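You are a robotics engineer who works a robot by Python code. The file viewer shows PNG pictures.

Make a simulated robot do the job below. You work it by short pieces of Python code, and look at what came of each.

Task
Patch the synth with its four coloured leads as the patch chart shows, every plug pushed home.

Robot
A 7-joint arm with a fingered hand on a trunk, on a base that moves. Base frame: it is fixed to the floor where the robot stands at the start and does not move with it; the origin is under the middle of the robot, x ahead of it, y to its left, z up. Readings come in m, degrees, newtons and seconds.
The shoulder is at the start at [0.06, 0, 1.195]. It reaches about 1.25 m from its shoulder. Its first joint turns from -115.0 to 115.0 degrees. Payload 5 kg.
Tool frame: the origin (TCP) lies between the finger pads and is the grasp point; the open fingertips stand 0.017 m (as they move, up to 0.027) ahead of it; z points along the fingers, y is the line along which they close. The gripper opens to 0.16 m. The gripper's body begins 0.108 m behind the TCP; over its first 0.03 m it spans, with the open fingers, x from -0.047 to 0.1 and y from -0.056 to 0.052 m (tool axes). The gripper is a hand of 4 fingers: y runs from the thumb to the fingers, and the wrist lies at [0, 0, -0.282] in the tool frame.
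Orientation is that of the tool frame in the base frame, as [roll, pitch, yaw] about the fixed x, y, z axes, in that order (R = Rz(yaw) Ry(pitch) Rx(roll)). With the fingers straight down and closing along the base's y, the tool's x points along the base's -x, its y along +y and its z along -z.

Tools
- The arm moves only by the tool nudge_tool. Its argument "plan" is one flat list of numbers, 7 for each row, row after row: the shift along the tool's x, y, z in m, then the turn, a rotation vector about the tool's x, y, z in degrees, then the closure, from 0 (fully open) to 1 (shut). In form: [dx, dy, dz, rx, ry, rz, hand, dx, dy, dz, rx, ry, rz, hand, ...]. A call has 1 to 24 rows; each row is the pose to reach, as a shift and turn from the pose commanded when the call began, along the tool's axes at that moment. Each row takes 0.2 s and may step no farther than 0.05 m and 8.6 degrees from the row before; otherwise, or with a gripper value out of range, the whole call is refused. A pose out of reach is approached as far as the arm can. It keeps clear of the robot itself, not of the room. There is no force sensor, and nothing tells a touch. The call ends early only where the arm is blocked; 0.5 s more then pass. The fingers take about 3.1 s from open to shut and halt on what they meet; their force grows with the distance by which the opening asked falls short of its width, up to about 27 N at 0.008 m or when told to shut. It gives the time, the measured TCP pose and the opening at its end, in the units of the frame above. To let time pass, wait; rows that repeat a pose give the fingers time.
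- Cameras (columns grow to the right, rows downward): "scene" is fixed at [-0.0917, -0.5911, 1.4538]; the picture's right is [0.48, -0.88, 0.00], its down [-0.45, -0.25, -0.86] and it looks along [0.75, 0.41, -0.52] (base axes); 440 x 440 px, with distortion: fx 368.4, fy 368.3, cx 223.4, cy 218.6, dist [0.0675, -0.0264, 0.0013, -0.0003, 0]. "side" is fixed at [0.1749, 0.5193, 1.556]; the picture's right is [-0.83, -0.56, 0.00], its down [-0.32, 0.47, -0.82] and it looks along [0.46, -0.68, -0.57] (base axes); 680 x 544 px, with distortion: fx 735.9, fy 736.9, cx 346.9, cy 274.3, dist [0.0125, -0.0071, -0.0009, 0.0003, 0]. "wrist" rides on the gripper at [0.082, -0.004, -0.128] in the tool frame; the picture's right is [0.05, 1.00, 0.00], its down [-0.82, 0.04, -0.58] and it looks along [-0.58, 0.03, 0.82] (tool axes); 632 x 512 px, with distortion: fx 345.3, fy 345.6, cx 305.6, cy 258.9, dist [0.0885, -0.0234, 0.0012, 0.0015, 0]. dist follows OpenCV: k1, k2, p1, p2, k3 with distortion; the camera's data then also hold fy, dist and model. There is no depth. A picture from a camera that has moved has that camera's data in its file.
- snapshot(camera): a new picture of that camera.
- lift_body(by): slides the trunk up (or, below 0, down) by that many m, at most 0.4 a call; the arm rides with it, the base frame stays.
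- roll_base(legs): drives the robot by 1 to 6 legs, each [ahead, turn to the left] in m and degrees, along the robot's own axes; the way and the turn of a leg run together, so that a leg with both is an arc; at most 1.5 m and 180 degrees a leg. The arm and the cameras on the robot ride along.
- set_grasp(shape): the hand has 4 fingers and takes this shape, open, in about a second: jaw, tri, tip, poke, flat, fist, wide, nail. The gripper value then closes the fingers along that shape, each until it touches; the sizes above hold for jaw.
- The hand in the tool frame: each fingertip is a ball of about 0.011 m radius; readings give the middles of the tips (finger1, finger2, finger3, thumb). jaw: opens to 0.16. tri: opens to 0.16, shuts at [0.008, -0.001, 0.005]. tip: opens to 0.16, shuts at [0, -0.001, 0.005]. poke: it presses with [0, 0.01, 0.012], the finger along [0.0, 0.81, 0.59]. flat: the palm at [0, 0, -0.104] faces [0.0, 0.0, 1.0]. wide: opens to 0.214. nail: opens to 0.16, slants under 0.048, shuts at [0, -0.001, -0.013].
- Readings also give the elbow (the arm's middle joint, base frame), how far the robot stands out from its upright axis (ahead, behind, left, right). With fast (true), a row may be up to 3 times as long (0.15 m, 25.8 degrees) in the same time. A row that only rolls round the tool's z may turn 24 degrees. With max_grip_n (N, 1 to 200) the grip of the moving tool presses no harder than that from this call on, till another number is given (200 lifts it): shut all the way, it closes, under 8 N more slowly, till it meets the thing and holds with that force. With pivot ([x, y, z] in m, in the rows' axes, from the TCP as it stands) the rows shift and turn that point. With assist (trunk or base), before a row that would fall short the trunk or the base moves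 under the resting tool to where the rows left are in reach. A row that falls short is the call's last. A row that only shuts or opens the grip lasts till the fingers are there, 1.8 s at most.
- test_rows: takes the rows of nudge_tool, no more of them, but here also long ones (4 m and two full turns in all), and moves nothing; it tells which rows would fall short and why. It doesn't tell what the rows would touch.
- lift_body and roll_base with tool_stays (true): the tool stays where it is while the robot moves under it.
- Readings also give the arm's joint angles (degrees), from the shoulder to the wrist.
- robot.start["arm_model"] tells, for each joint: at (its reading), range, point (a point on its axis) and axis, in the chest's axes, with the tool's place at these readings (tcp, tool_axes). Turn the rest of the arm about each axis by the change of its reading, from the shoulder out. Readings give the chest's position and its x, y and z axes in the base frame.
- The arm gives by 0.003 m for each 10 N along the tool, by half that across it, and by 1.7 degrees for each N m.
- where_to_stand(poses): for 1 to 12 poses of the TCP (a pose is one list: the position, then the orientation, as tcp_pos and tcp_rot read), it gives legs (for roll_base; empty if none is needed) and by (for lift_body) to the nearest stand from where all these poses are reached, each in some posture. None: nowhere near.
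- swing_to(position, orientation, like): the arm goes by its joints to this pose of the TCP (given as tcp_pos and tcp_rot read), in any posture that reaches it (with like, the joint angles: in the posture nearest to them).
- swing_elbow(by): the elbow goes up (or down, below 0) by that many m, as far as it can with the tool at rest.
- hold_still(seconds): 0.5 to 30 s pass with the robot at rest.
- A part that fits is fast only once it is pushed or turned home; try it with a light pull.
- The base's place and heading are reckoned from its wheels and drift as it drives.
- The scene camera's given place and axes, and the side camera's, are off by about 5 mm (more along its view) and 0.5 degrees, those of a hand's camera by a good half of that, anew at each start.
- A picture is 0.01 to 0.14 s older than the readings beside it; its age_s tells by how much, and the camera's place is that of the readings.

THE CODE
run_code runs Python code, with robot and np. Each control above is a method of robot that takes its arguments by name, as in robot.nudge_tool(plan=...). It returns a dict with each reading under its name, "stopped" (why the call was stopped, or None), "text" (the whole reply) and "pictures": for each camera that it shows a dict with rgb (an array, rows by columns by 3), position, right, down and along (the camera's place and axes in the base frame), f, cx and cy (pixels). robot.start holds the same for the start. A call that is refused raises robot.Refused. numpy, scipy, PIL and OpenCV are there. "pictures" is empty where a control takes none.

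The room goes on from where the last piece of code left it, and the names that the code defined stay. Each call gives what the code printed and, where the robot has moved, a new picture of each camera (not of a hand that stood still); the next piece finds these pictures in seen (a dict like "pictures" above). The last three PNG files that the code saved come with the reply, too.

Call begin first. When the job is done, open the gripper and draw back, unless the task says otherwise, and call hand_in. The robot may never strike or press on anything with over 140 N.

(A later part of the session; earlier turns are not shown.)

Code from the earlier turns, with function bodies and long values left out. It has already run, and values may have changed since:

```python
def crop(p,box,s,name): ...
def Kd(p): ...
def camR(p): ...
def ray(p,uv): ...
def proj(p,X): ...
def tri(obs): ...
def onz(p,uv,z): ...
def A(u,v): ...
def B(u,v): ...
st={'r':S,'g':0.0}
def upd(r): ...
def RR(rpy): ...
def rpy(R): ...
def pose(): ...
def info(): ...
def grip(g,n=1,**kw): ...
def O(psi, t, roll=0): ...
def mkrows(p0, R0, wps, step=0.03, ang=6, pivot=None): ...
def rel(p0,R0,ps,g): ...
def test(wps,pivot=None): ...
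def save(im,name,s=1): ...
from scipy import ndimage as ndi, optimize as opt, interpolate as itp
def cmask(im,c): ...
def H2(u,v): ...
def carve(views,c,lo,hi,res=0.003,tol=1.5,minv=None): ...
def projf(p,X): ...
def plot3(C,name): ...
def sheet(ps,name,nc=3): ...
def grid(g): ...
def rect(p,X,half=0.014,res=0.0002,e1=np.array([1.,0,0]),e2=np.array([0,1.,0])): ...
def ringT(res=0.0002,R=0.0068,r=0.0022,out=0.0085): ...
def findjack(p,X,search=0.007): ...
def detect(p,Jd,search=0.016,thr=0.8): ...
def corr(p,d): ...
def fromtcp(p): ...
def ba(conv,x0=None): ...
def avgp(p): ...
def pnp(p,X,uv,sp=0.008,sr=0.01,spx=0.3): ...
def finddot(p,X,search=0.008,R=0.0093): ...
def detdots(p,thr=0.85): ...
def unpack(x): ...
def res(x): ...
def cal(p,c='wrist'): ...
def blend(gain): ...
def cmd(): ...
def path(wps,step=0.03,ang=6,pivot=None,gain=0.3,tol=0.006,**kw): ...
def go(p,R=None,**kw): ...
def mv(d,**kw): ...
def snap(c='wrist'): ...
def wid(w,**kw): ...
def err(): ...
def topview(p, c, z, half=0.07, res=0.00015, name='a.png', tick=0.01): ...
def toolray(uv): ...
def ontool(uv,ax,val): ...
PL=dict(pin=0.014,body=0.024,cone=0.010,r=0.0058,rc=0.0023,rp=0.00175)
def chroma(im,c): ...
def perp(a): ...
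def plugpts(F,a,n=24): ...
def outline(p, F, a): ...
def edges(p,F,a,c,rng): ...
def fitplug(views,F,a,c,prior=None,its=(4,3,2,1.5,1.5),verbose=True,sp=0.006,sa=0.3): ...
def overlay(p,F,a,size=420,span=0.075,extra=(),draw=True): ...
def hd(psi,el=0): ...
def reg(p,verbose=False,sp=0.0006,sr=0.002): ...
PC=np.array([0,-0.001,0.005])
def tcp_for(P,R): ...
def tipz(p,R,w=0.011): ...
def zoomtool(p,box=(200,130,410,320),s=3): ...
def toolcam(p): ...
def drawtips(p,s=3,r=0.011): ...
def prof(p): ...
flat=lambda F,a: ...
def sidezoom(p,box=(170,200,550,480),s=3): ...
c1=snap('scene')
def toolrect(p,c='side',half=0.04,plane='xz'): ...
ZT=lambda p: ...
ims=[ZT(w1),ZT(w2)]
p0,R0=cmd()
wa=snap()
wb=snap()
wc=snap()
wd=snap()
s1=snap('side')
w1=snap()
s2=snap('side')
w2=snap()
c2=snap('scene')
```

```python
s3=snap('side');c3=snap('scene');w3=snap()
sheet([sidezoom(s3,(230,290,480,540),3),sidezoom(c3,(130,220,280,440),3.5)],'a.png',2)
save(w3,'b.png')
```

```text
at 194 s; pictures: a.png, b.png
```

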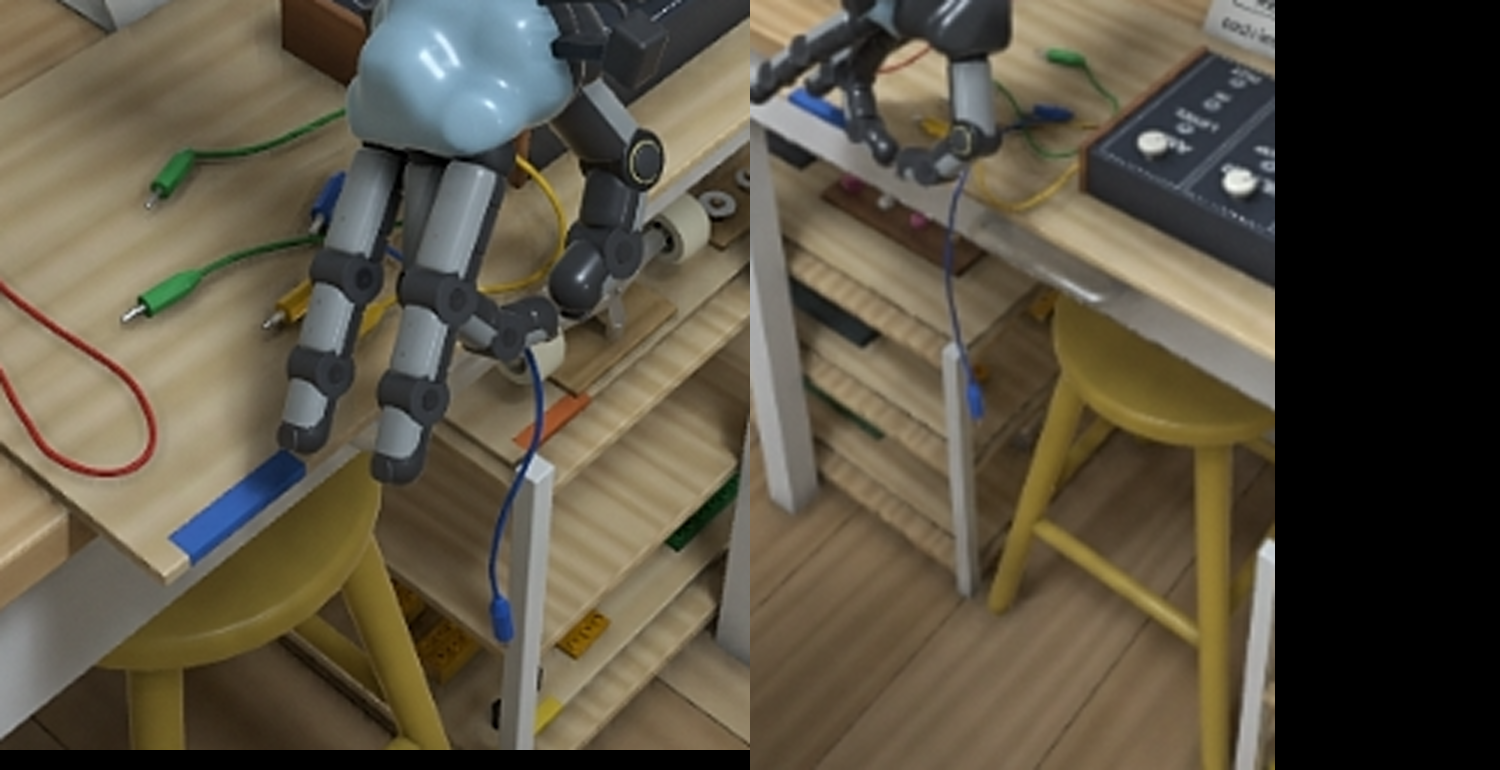

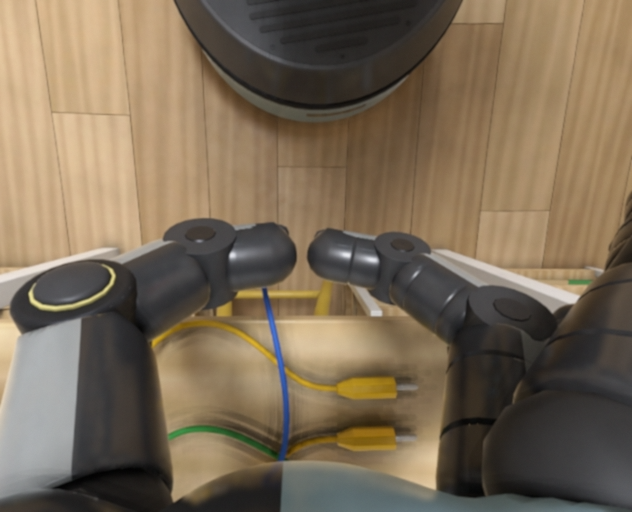

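```python
path([((0.495,-0.125,0.92),O(168,25)),((0.60,-0.14,0.93),O(168,10))],step=0.025)
upd(robot.set_grasp(shape='tip'));st['g']=0.0;wid(0.06)
s3=snap('side');c3=snap('scene');w3=snap()
sheet([sidezoom(s3,(230,290,480,540),3),sidezoom(c3,(130,220,280,440),3.5)],'a.png',2)
save(w3,'b.png',2)
```

```text
at 200 s; pictures: scene, wrist, side, a.png, b.png
```

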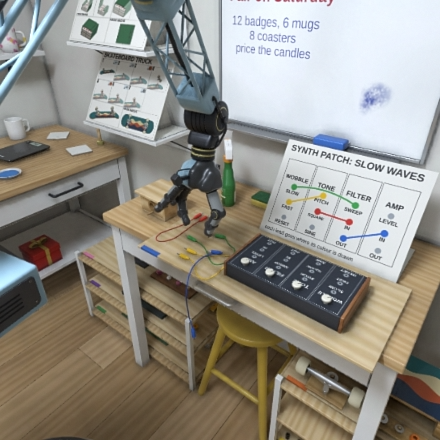

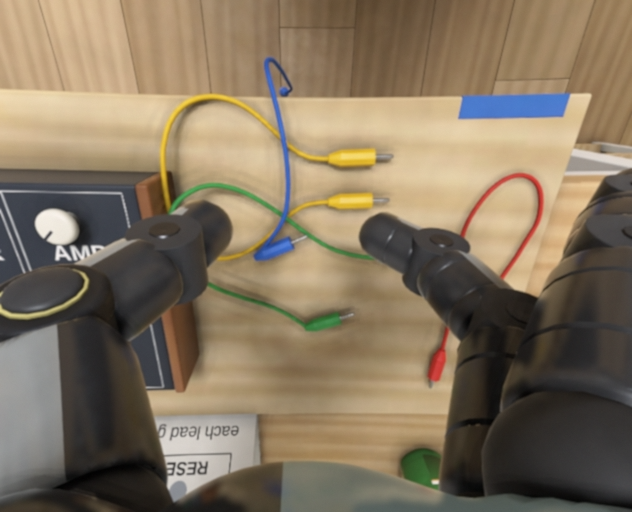

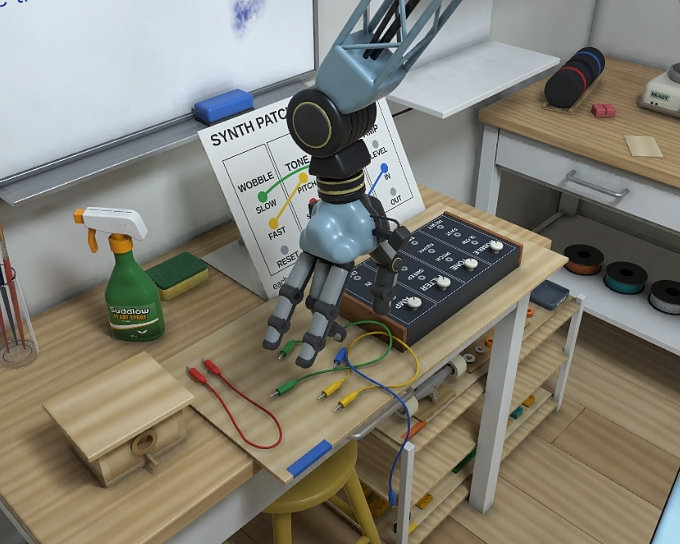

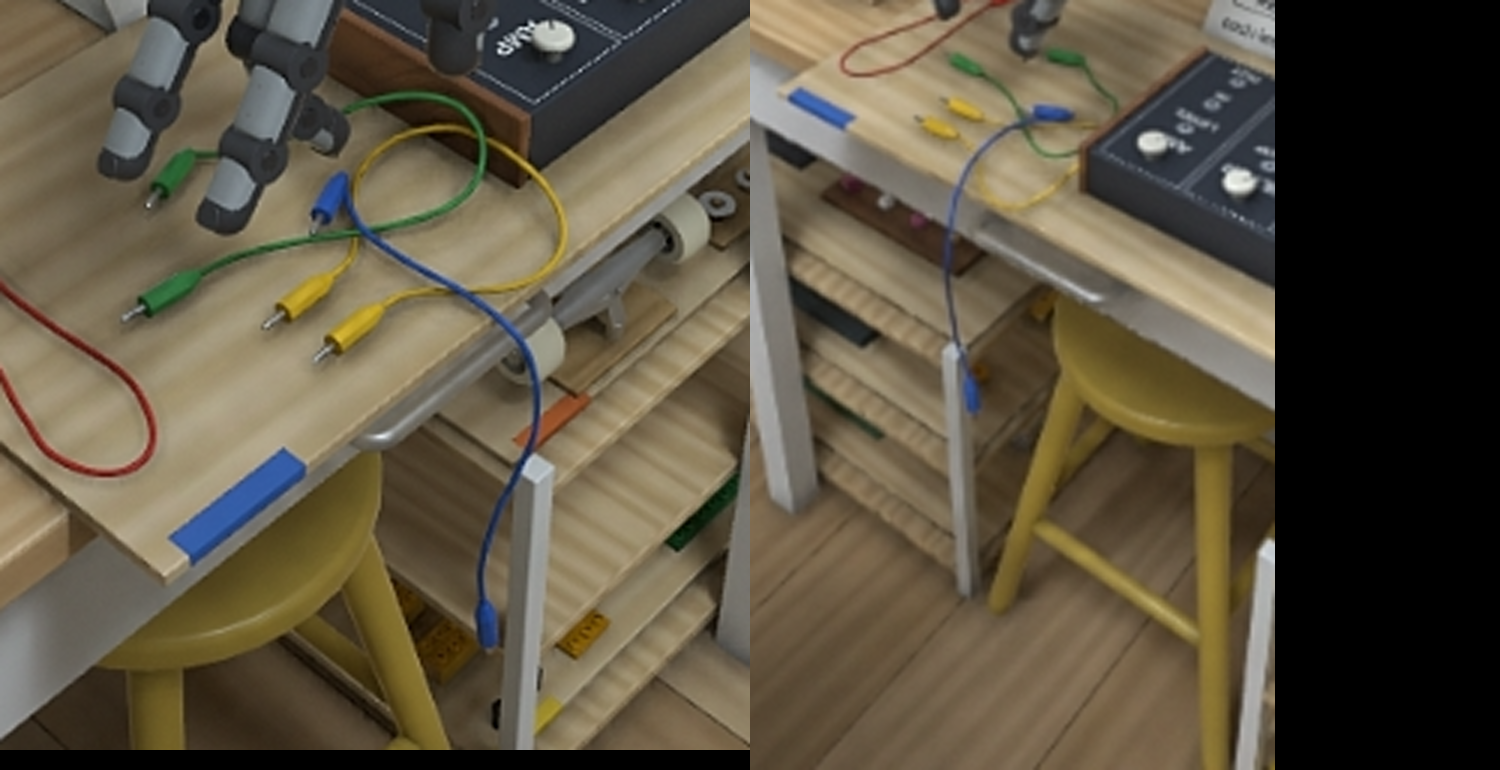

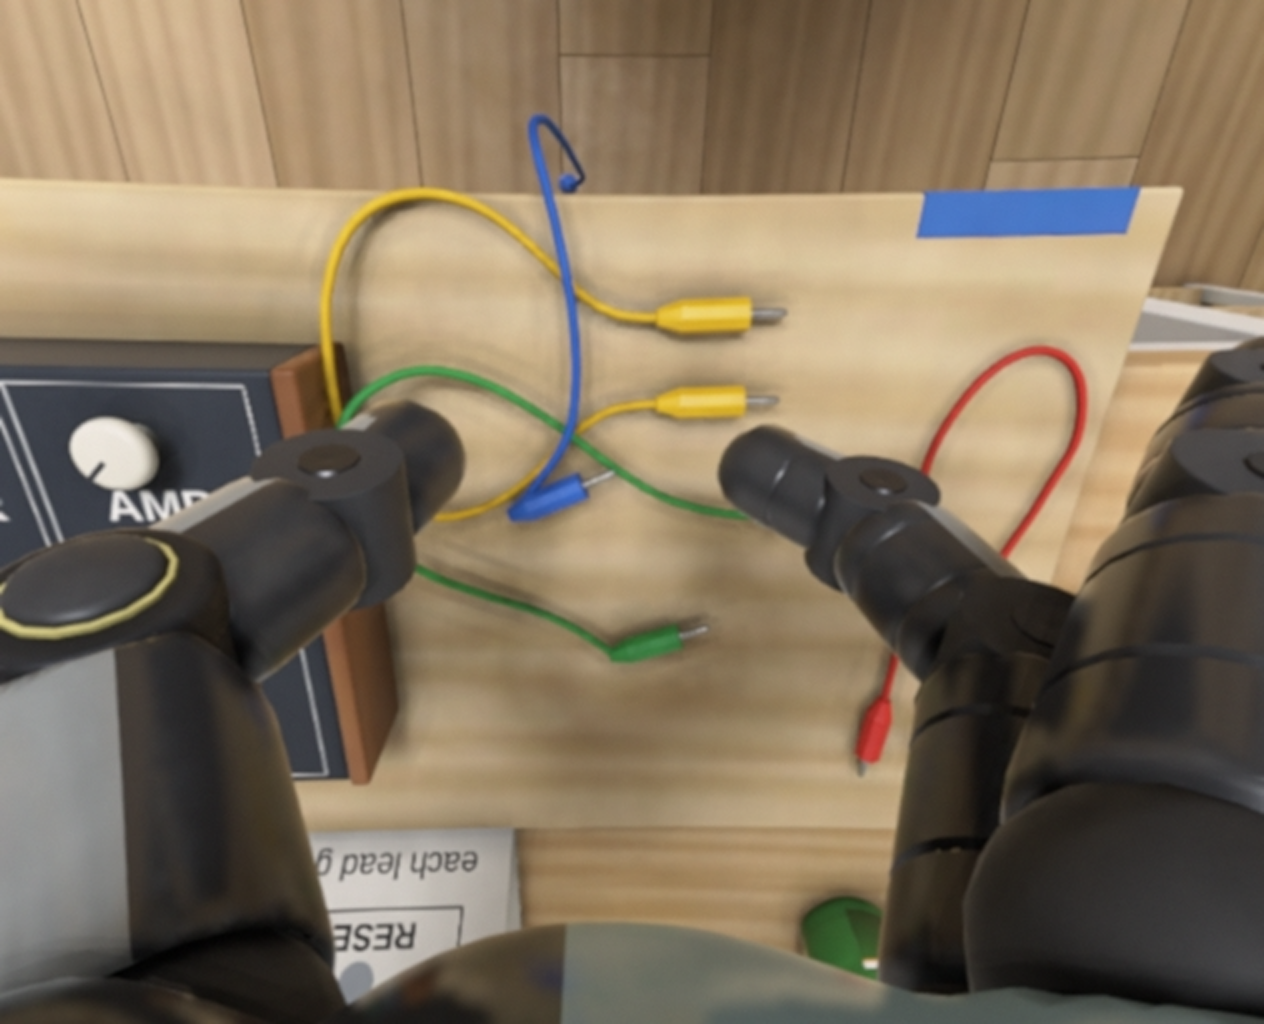

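```python
upd(robot.hold_still(seconds=12))
def blob(p,c,box):
    x0,y0,x1,y1=box;m=cmask(p['rgb'],c)[y0:y1,x0:x1].astype(np.float32);b=ndi.gaussian_filter(m,1.8);i,j=np.unravel_index(b.argmax(),b.shape)
    k=b>0.7*b.max();lab,_=ndi.label(k);k=lab==lab[i,j];cy,cx=ndi.center_of_mass(b*k);return (x0+cx,y0+cy)
for i in range(5):
    s=snap('side');c=snap('scene');us=blob(s,'blue',(370,470,440,530));uc=blob(c,'blue',(175,315,215,350))
    X,e=tri([(cal(s,'side'),us),(cal(c,'scene'),uc)]);print(np.round(us,2),np.round(uc,2),X,e)
Fh,ah=fitplug([cal(s,'side'),cal(c,'scene')],X+[0,0,-0.013],[0,0,-1],'blue')
sheet([overlay(cal(s,'side'),Fh,ah,500,0.12),overlay(cal(c,'scene'),Fh,ah,500,0.12)],'a.png',2)
save(sidezoom(s,(300,340,480,540),5),'b.png');save(sidezoom(c,(150,240,260,360),8),'c.png')
```

```text
[392.42 496.83] [193.   332.48] [ 0.5401 -0.1524  0.5843] [0.0001, 0.0001]
[392.42 496.82] [192.93 332.32] [ 0.5401 -0.1521  0.5848] [0.0, 0.0]
[392.4  496.67] [192.93 332.31] [ 0.5401 -0.1522  0.585 ] [0.0001, 0.0001]
[392.33 496.63] [193.   332.48] [ 0.5402 -0.1524  0.5844] [0.0003, 0.0003]
[392.35 496.77] [192.93 332.32] [ 0.5401 -0.1521  0.5848] [0.0001, 0.0001]
blue F [ 0.54   -0.1529  0.5712] a [-0.0393 -0.1242 -0.9915] psi -107.6 el -82.5 med 0.15 n [43, 43] sd [0.41 0.39 0.53] [1.3 1.3]
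at 212 s; pictures: scene, wrist, side, a.png, b.png, c.png
```

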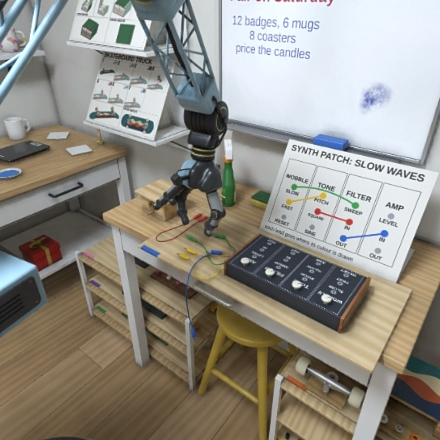

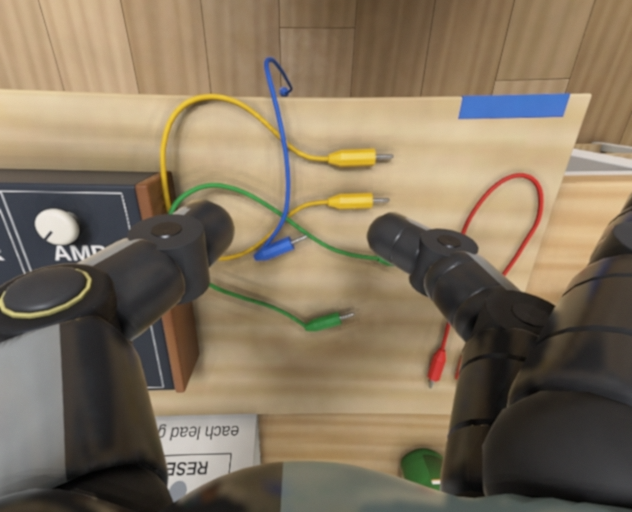

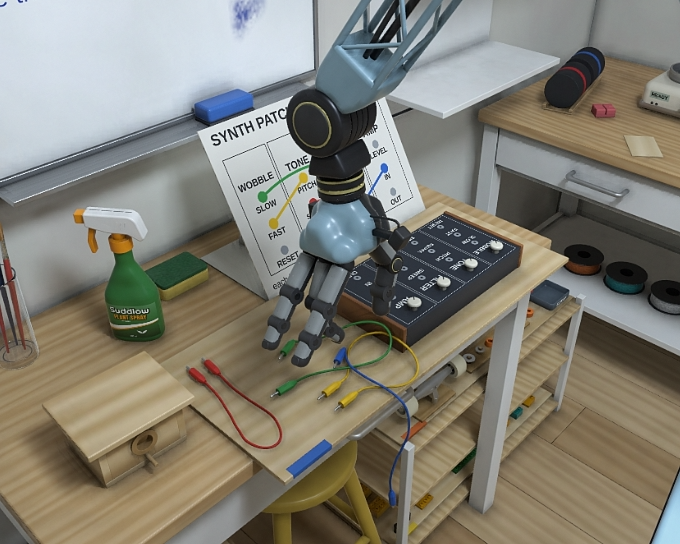

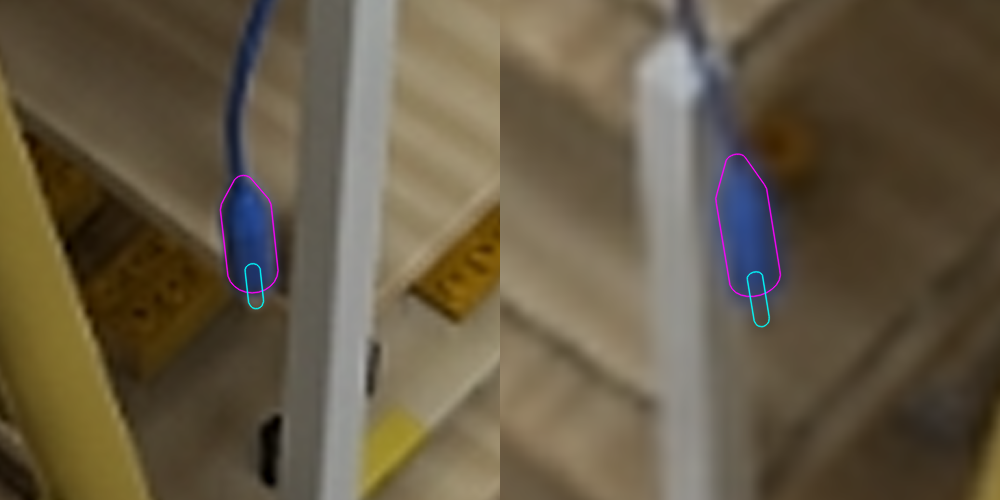

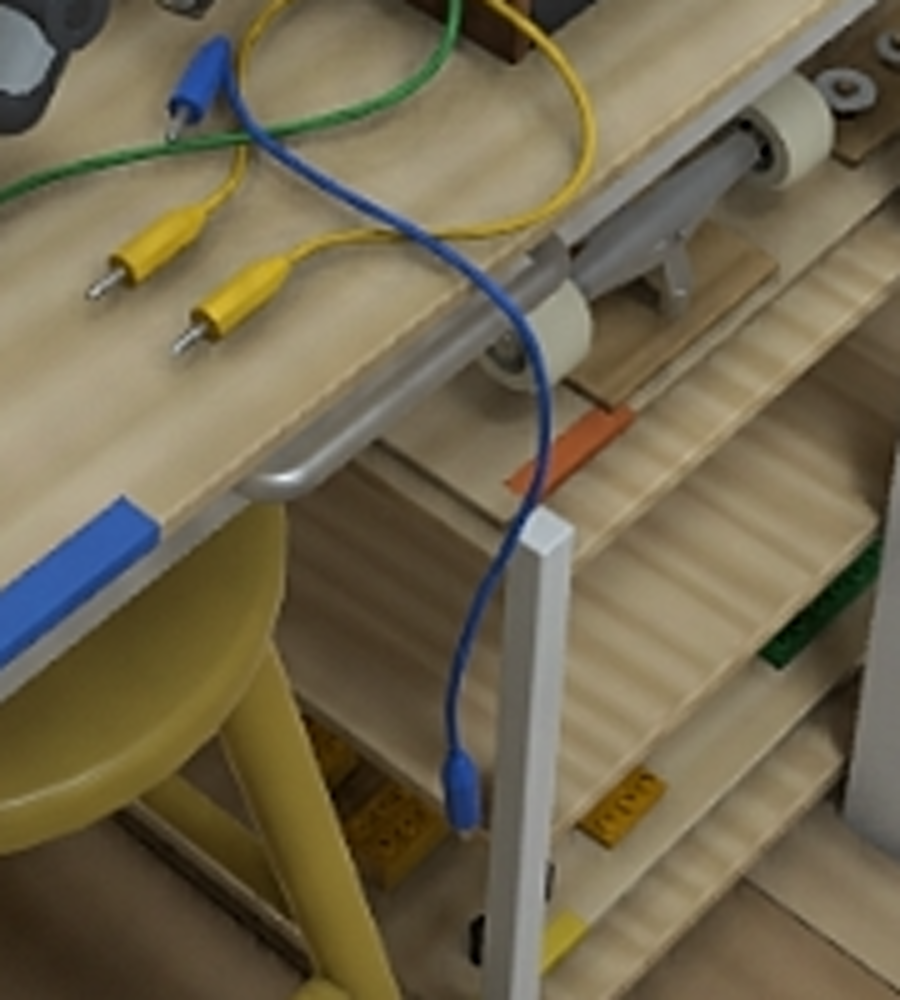

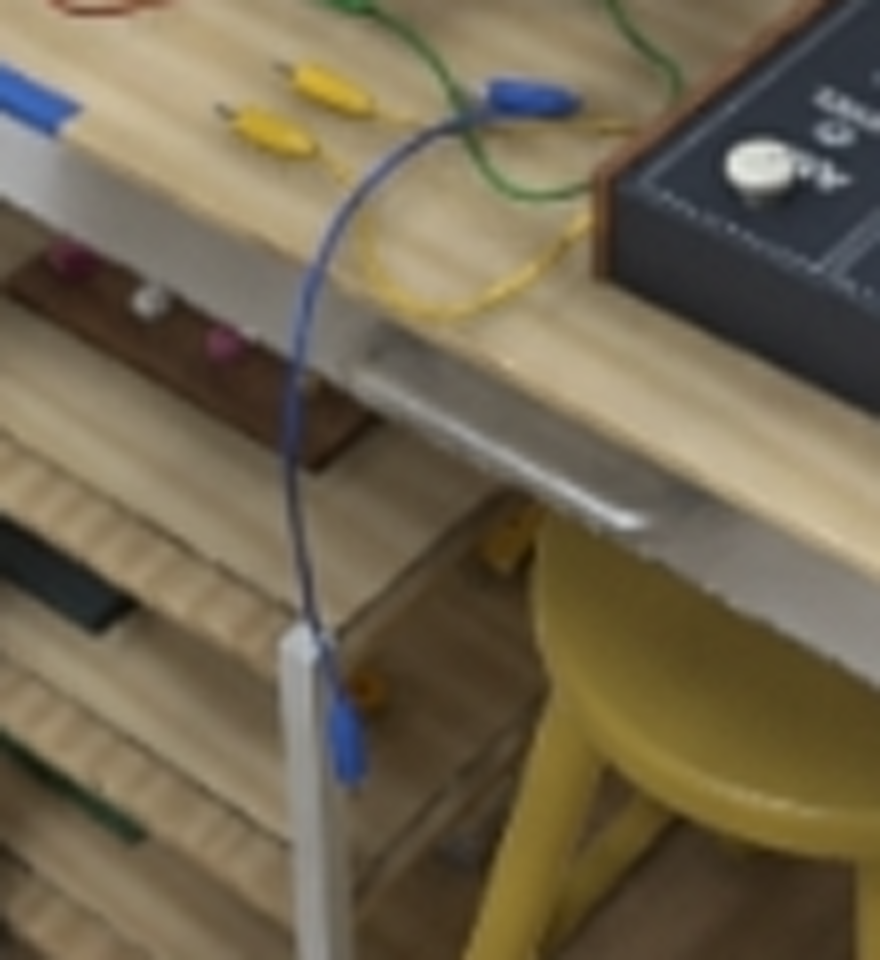

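```python
def Rplug(a,psi,th):
    # tool orientation for plug axis a; psi = side the camera/hand is on; th = angle between fingers and plug axis
    a=np.array(a,float);a/=np.linalg.norm(a);f=-hd(psi);f=f-a*(f@a);f/=np.linalg.norm(f);t=np.radians(th)
    z=np.cos(t)*a+np.sin(t)*f;x=np.sin(t)*a-np.cos(t)*f;return np.array([x,np.cross(z,x),z]).T
wid(0.036)
R=Rplug(ah,170,38);P=Fh-ah*0.018
T=tcp_for(P,R);T1=T+hd(170)*0.06+[0,0,0.02]
wps=[((0.47,-0.14,0.93),O(170,-10)),((0.44,-0.135,0.85),R),((0.44,-0.135,0.68),R),(T1,R)]
test(wps+[(T,R)])
path(wps);info();print(err())
w=snap();s=snap('side');c=snap('scene')
Fh,ah=fitplug([cal(w),cal(s,'side'),cal(c,'scene')],Fh,ah,'blue',its=(6,4,3,2,1.5))
sheet([overlay(cal(w),Fh,ah,500,0.12),overlay(cal(s,'side'),Fh,ah,500,0.12),overlay(cal(c,'scene'),Fh,ah,500,0.12)],'a.png',3)
```

```text
would fall short: row 2, 3, 4, 5, 6 (row 2: joint 4 at its end (1 is at the shoulder); short by 0.03 m and 10.0 degrees; another posture of the arm reaches the last pose; with assist the robot looks for a place from which the rows are in reach)
fingertips at the last pose, as now bent (base frame): [[0.525, -0.024, 0.568], [0.544, -0.122, 0.584], [0.572, -0.026, 0.606], [0.533, -0.179, 0.593]]
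path short 0.3038177326680746 23.58000185365103 t: 215.1
tcp_pos: [0.466, -0.1384, 0.9164]
tcp_rot: [-179.0, 14.3, 170.6]
gripper_width: 0.0352
shape: tip
fingertips: [[0.0302, 0.1252, -0.0154], [-0.0002, 0.0283, 0.0062], [-0.0303, 0.1251, -0.0152], [0.0004, -0.0314, 0.0048]]
joint angles: [18.3, 23.5, -1.8, 146.6, -27.3, -4.8, -72.8]
elbow: [0.2837, -0.0784, 1.6349]
out of reach, approached as far as the arm can: row 6 (row 6: joint 4 at its e
t 215.1 pos [0.466, -0.1384, 0.9164] rot [-179.0, 14.3, 170.6] w 0.0352 q [18.3, 23.5, -1.8, 146.6, -27.3, -4.8, -72.8] elbow [0.2837, -0.0784, 1.6349] chest z 1.1952
(array([0., 0., 0.]), array([0., 0., 0.]))
blue F [ 0.5402 -0.1526  0.5713] a [-0.0374 -0.1167 -0.9925] psi -107.8 el -83.0 med 0.26 n [43, 43, 43] sd [0.3  0.24 0.53] [0.7 1. ]
at 215 s; pictures: scene, wrist, side, a.png
```

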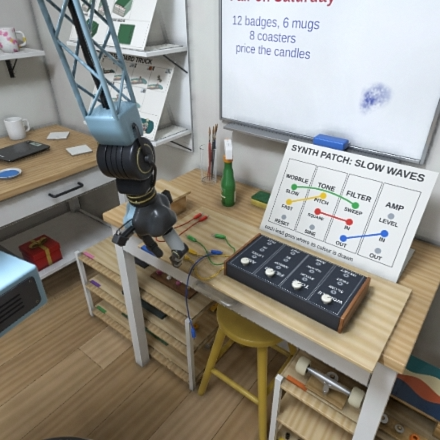

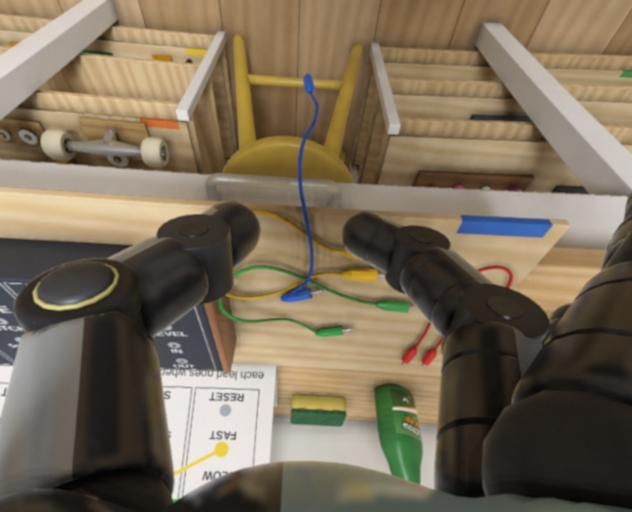

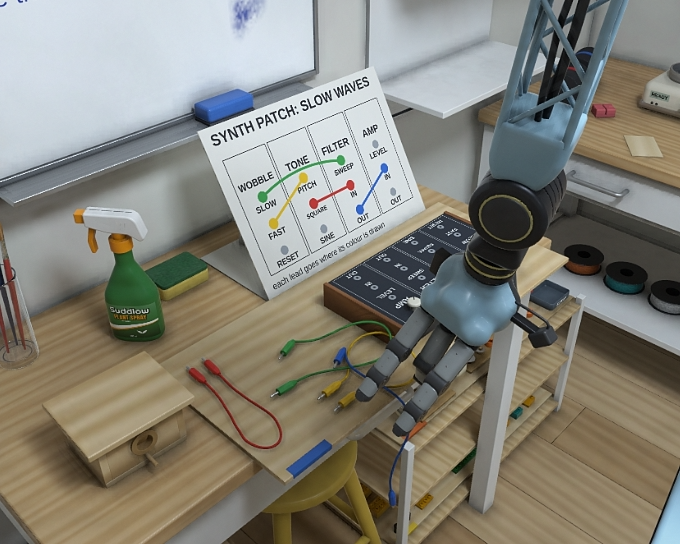

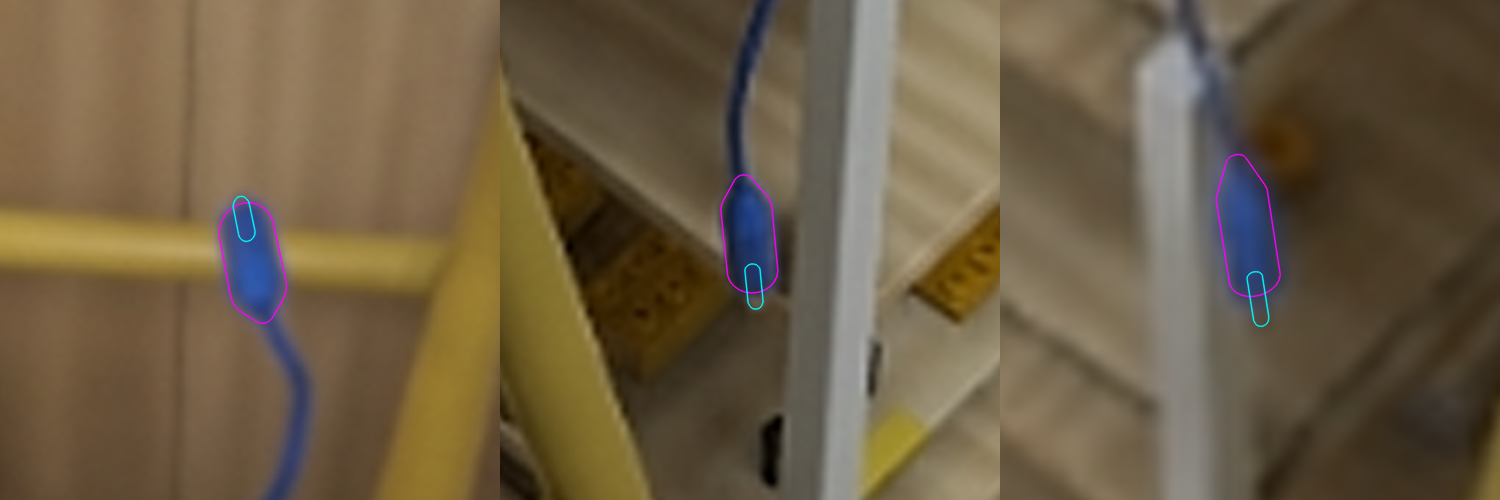

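```python
def ok(wps,pivot=None):
    p0,R0=cmd();ps=mkrows(p0,R0,wps,0.12,20,pivot)
    r=robot.test_rows(plan=rel(p0,R0,ps,st['g']));good=r['text'].startswith('every row')
    if not good: print(r['text'])
    return good
def trunk(by):
    upd(robot.lift_body(by=by,tool_stays=True));st['cmd']=pose();info()
trunk(0.2)
wps=[((0.44,-0.135,0.85),R),((0.44,-0.135,0.68),R),(T1,R)]
print(ok(wps+[(T,R)]))
```

```text
t 218.6 pos [0.466, -0.1386, 0.9159] rot [-178.9, 14.2, 170.6] w 0.0352 q [8.9, 55.7, -10.5, 139.5, -17.1, -30.3, -78.3] elbow [0.4899, -0.0749, 1.6396] chest z 1.3946
True
at 219 s; pictures: scene, wrist, side
```

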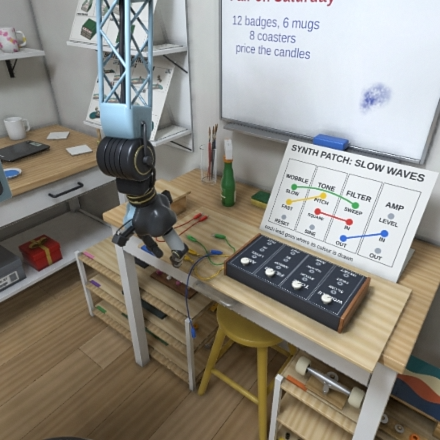

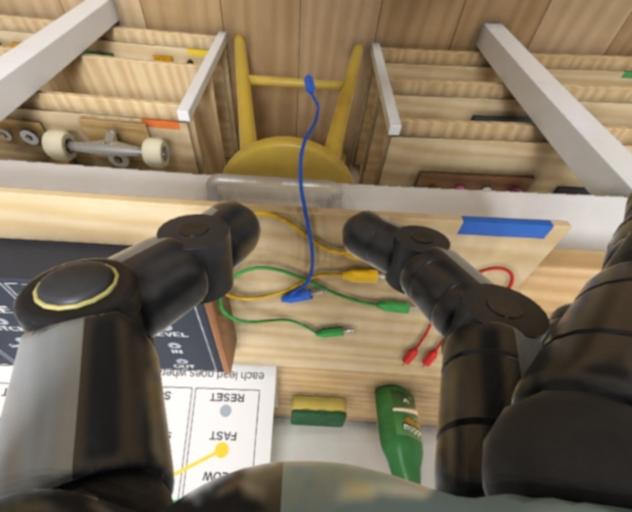

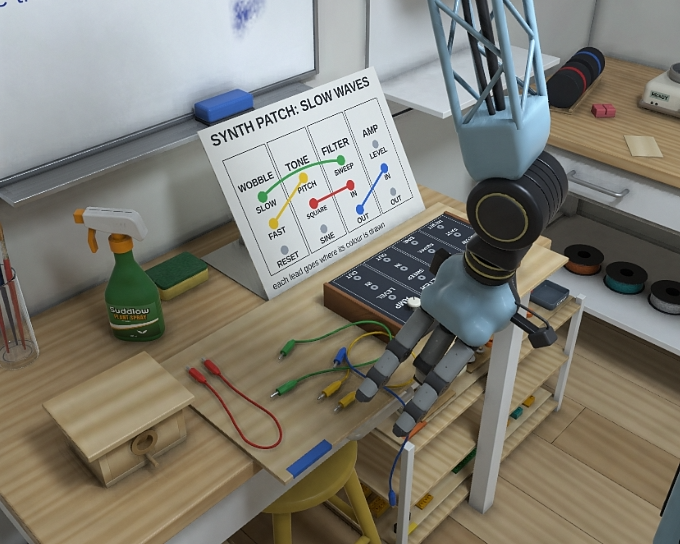

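```python
print('post',tri([(cal(w),(393,129)),(cal(c,'scene'),(188,320))]))
print('post R',tri([(cal(w),(184,116)),(cal(s,'side'),(408,446))]))
print('stool front ray',onz(cal(w),(290,137),0.55),onz(cal(w),(290,137),0.6))
print('handle',tri([(cal(w),(345,186)),(cal(s,'side'),(355,437))]))
path(wps);info();print(err())
w=snap();s=snap('side');c=snap('scene')
Fh,ah=fitplug([cal(w),cal(s,'side'),cal(c,'scene')],Fh,ah,'blue',its=(6,4,3,2,1.5))
sheet([overlay(cal(w),Fh,ah,500,0.12),overlay(cal(s,'side'),Fh,ah,500,0.12),overlay(cal(c,'scene'),Fh,ah,500,0.12)],'a.png',3)
```

```text
post (array([ 0.711 , -0.0148,  0.4063]), [0.0004, 0.0004])
post R (array([ 0.6417, -0.3909,  0.4192]), [0.0008, 0.0008])
stool front ray [ 0.6255 -0.1884  0.55  ] [ 0.5972 -0.1813  0.6   ]
handle (array([ 0.5875, -0.1146,  0.7265]), [0.0013, 0.0013])
t 221.8 pos [0.4788, -0.1398, 0.613] rot [-170.5, 36.9, 175.6] w 0.0352 q [5.2, 102.7, -6.7, 110.4, 4.9, -69.6, -87.2] elbow [0.5336, -0.0466, 1.2425] chest z 1.394
(array([-0.0806, -1.1143,  0.1001]), array([-0.1428, -0.1607, -0.0722]))
blue F [ 0.5404 -0.1537  0.5684] a [-0.0119 -0.1248 -0.9921] psi -95.4 el -82.8 med 0.23 n [43, 43, 43] sd [0.49 0.15 0.18] [0.4 1.3]
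at 222 s; pictures: scene, wrist, side, a.png
```

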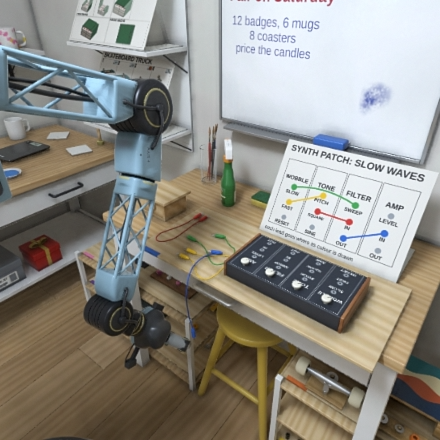

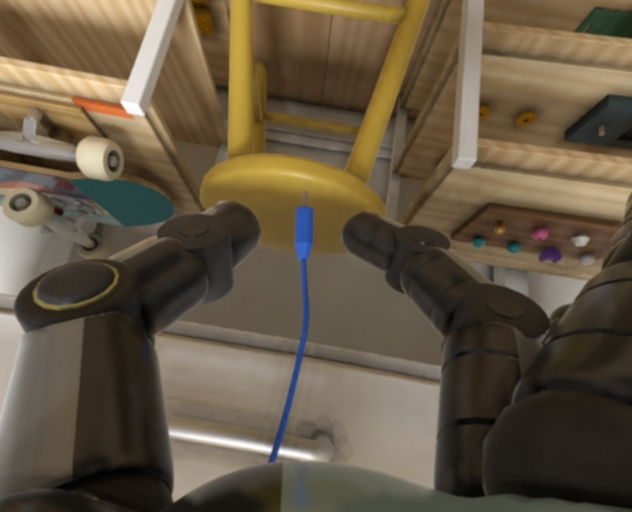

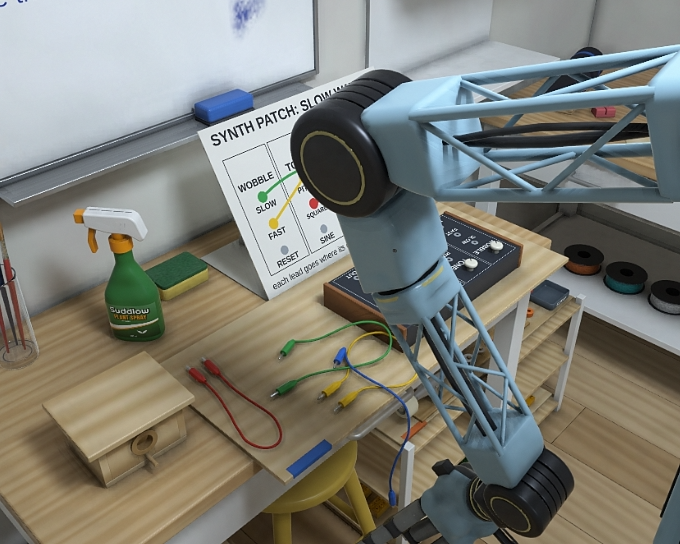

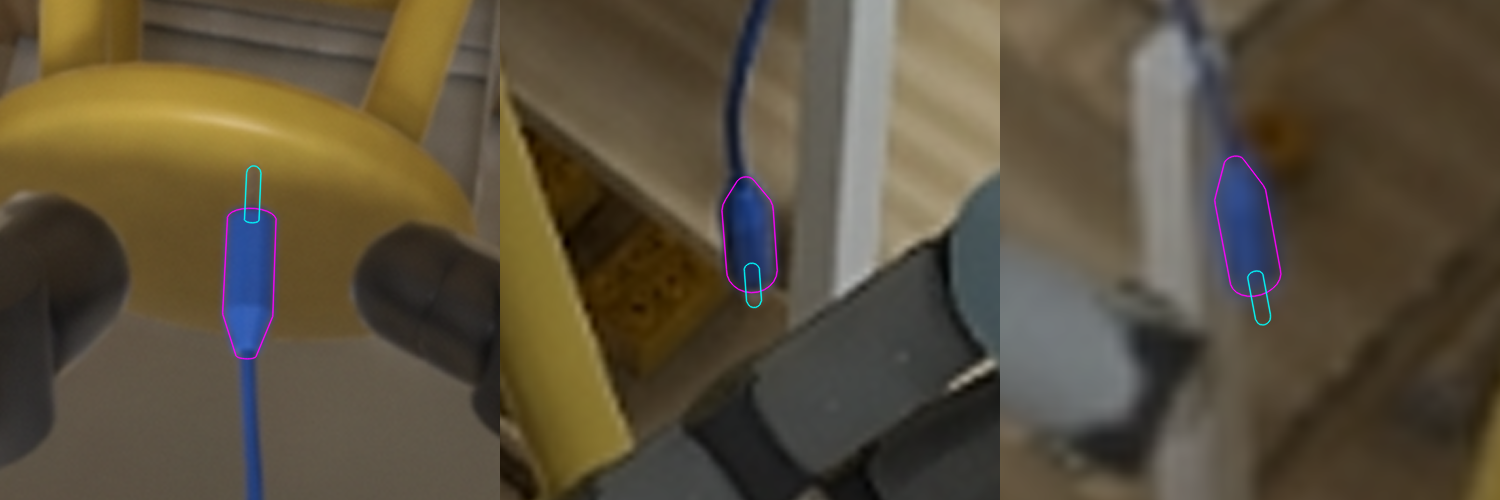

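```python
ws=[w]
for dy in(0.055,-0.055):
    go(T1+hd(80)*dy+[0,0,-0.015],R,step=0.02);ws.append(snap())
F1,a1=fitplug([cal(x) for x in ws],Fh,ah,'blue')
F2,a2=fitplug([cal(x) for x in ws]+[cal(s,'side'),cal(c,'scene')],Fh,ah,'blue')
Fh=(F1+F2)/2;ah=(a1+a2)/np.linalg.norm(a1+a2)
R=Rplug(ah,170,38);P=Fh-ah*0.018;T=tcp_for(P,R)
go(T+hd(170)*0.04,R,step=0.02);wid(0.028);go(T,R,step=0.008);print(err())
w=snap();s=snap('side');c=snap('scene')
def intool(p,F,a):
    tp,tR=p['tcp'];return tR.T@(F-tp),tR.T@a
Ft,at=fitplug([toolcam(w)],*intool(w,Fh,ah),'blue',sp=0.002,sa=0.03)
print('pinch pt in tool',Ft-at*0.018)
sheet([overlay(toolcam(w),Ft,at,600,0.1,extra=[PC]),overlay(cal(s,'side'),Fh,ah,600,0.12),overlay(cal(c,'scene'),Fh,ah,600,0.12)],'a.png',3)
```

```text
blue F [ 0.5414 -0.154   0.5671] a [-0.1453 -0.1022 -0.9841] psi -144.9 el -79.8 med 0.1 n [43, 2, 8] sd [1.19 0.25 0.41] [0.5 2.7]
blue F [ 0.5403 -0.1537  0.5683] a [-0.0217 -0.1217 -0.9923] psi -100.1 el -82.9 med 0.24 n [43, 2, 7, 43, 43] sd [0.5  0.15 0.17] [0.4 1.3]
(array([ 0.8085, -0.1096,  0.3298]), array([0.0031, 0.0592, 0.139 ]))
blue F [ 0.0103 -0.0008  0.0209] a [0.6213 0.0006 0.7836] psi 0.1 el 51.6 med 0.12 n [43] sd [0.36 0.08 0.75] [0.7 1.5]
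pinch pt in tool [-0.0009 -0.0008  0.0068]
at 228 s; pictures: scene, wrist, side, a.png
```

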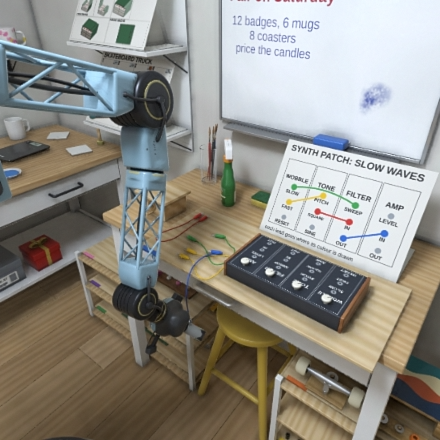

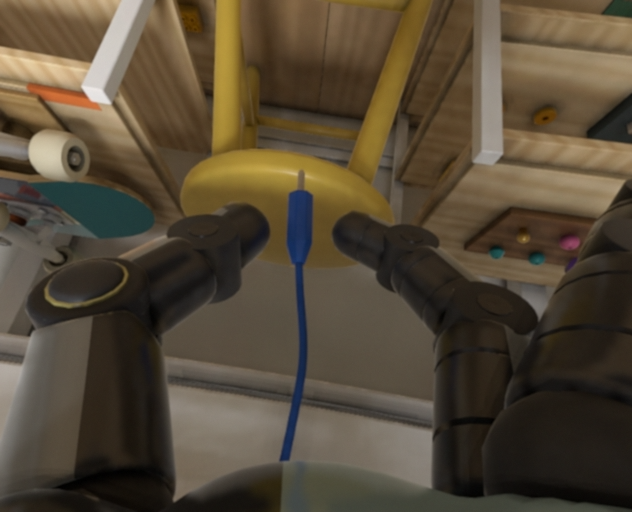

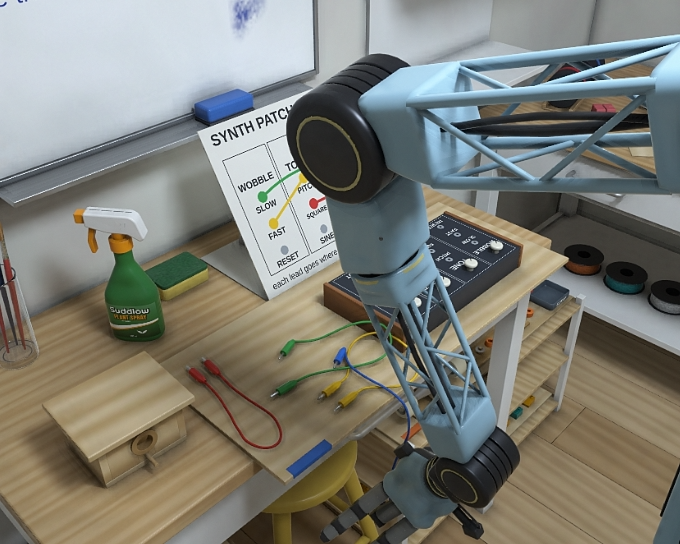

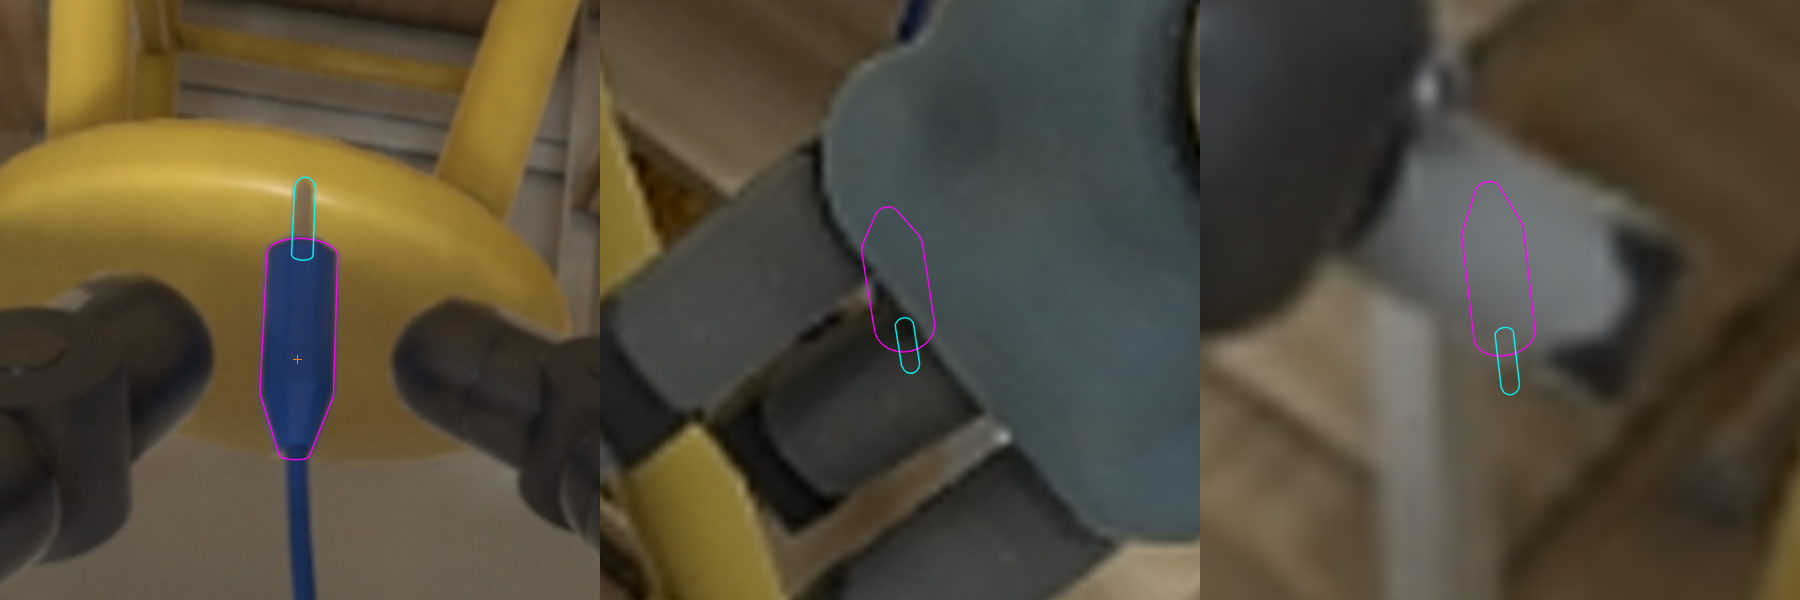

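```python
mv(R@np.array([-0.0005,0,0.001]),gain=0)
wid(0.016);r=grip(0.965,4,max_grip_n=12);print(r['gripper_width'],r['fingertips'])
w1=snap()
def axisprior(sig=0.001):
    def f(F,a):
        d=PC-F;e=d-a*(d@a);n=np.cross([0,1.,0],a);return [e@n/sig]
    return f
def inhand(p,F,a,c,sig=0.002,verbose=True):
    F,a=fitplug([toolcam(p)],F,a,c,prior=axisprior(sig),verbose=False,its=(5,4,3,2,1.5,1.5))
    l=(F-PC)@a;e=F-a*l-PC
    if verbose: print('in hand: F',F,'theta %.1f side %.1f'%(np.degrees(np.arctan2(a[0],a[2])),np.degrees(np.arcsin(a[1]))),'pinch at %.1f mm'%(l*1000),'off',np.round(e*1000,1),'tip',F+a*PL['pin'])
    return F,a
Ft,at=inhand(w1,Ft,at,'blue')
mv([-0.01,0,0.03],step=0.008,gain=0);w2=snap();print(st['r']['gripper_width'],st['r']['fingertips'])
Ft2,at2=inhand(w2,Ft,at,'blue')
sheet([overlay(toolcam(w1),Ft,at,600,0.08,extra=[PC]),overlay(toolcam(w2),Ft2,at2,600,0.08,extra=[PC])],'a.png',2)
```

```text
0.0084 [[0.0296, 0.0971, 0.0028], [0.0001, 0.0145, 0.0063], [-0.0299, 0.097, 0.0033], [-0.001, -0.0152, 0.0037]]
in hand: F [0.0096 0.0002 0.0192] theta 40.1 side -2.8 pinch at 16.9 mm off [-1.3  2.   1.2] tip [ 0.0186 -0.0005  0.0299]
0.0085 [[0.0297, 0.0938, 0.0053], [0.0001, 0.0145, 0.0063], [-0.0303, 0.0941, 0.0034], [-0.001, -0.0152, 0.0037]]
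in hand: F [0.0094 0.0002 0.0198] theta 40.7 side -3.2 pinch at 17.3 mm off [-1.9  2.1  1.8] tip [ 0.0185 -0.0006  0.0304]
at 233 s; pictures: scene, wrist, side, a.png
```

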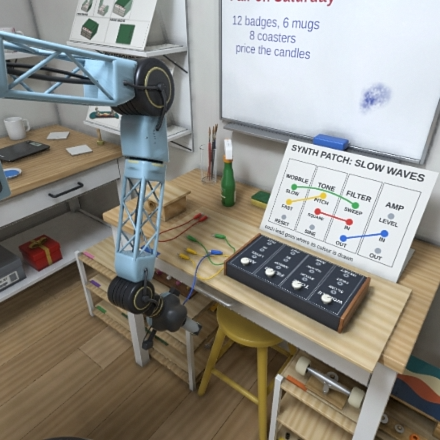

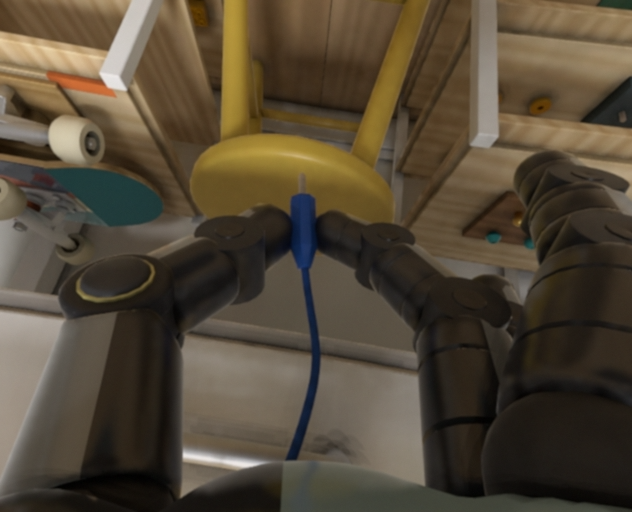

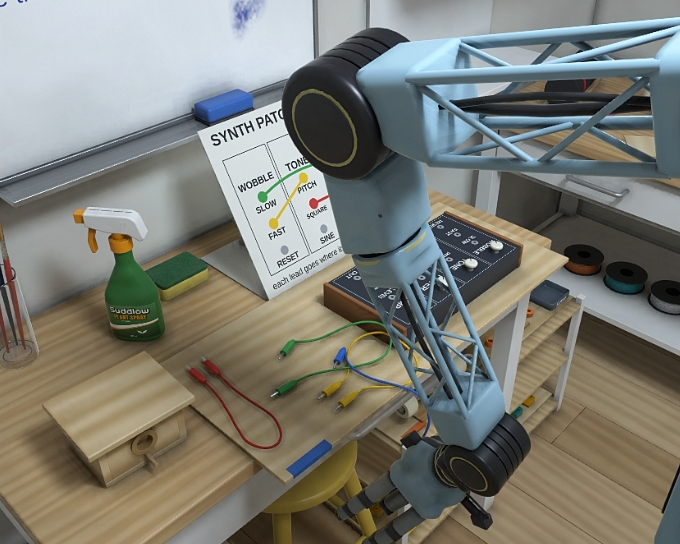

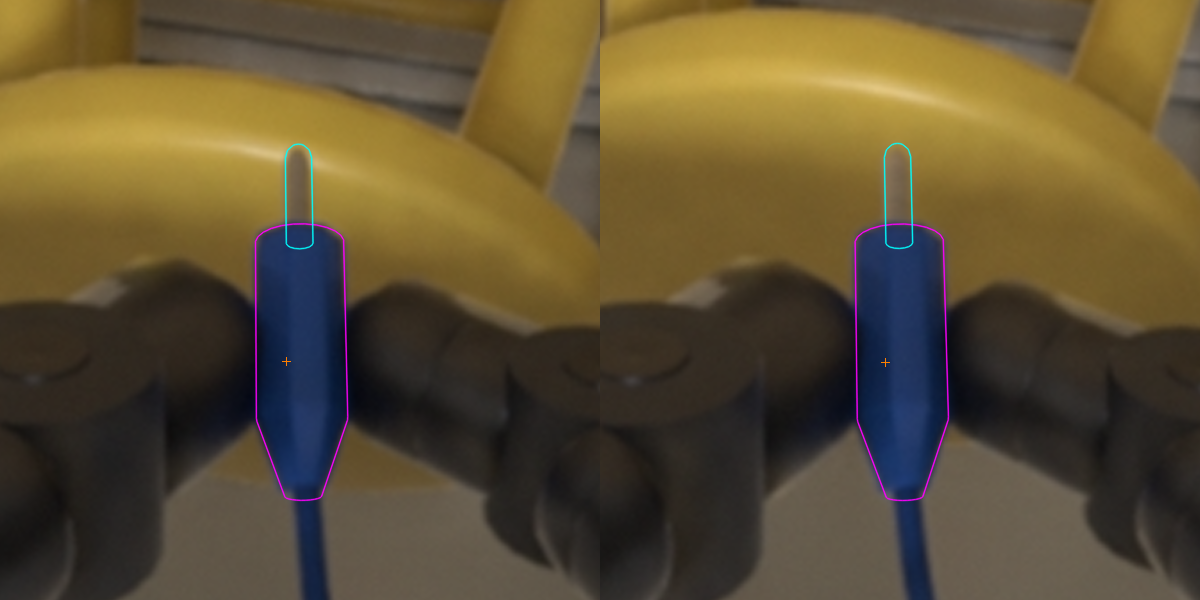

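```python
Ft,at=Ft2,at2
def Rins(at,psi):
    # tool orientation that puts tool-frame plug axis at straight down, hand on side psi
    at=at/np.linalg.norm(at);f=np.array([0,0,1.])-at*at[2];f/=np.linalg.norm(f)
    Mt_=np.array([at,f,np.cross(at,f)]).T;d=np.array([0,0,-1.]);g=-hd(psi)
    return np.array([d,g,np.cross(d,g)]).T@Mt_.T
R=Rins(at,170)
wps=[((0.485,-0.16,0.68),R),((0.48,-0.18,0.86),R),((0.53,-0.20,0.93),R)]
if ok(wps):
    path(wps,step=0.015);info()
    w=snap();s=snap('side');c=snap('scene');Ft,at=inhand(w,Ft,at,'blue');print(st['r']['fingertips'])
    save(overlay(toolcam(w),Ft,at,600,0.08,extra=[PC]),'a.png')
```

```text
t 239.2 pos [0.5287, -0.1996, 0.93] rot [175.7, 40.4, 163.5] w 0.0085 q [12.4, 64.7, -15.7, 139.0, -18.5, -66.2, -75.0] elbow [0.5149, -0.1122, 1.5715] chest z 1.3961
in hand: F [0.0078 0.0002 0.0218] theta 33.2 side -3.0 pinch at 18.3 mm off [-2.2  2.1  1.6] tip [ 0.0154 -0.0006  0.0336]
[[0.0297, 0.0938, 0.0053], [0.0001, 0.0145, 0.0063], [-0.0303, 0.0941, 0.0034], [0.001, -0.0155, 0.0039]]
at 239 s; pictures: scene, wrist, side, a.png
```

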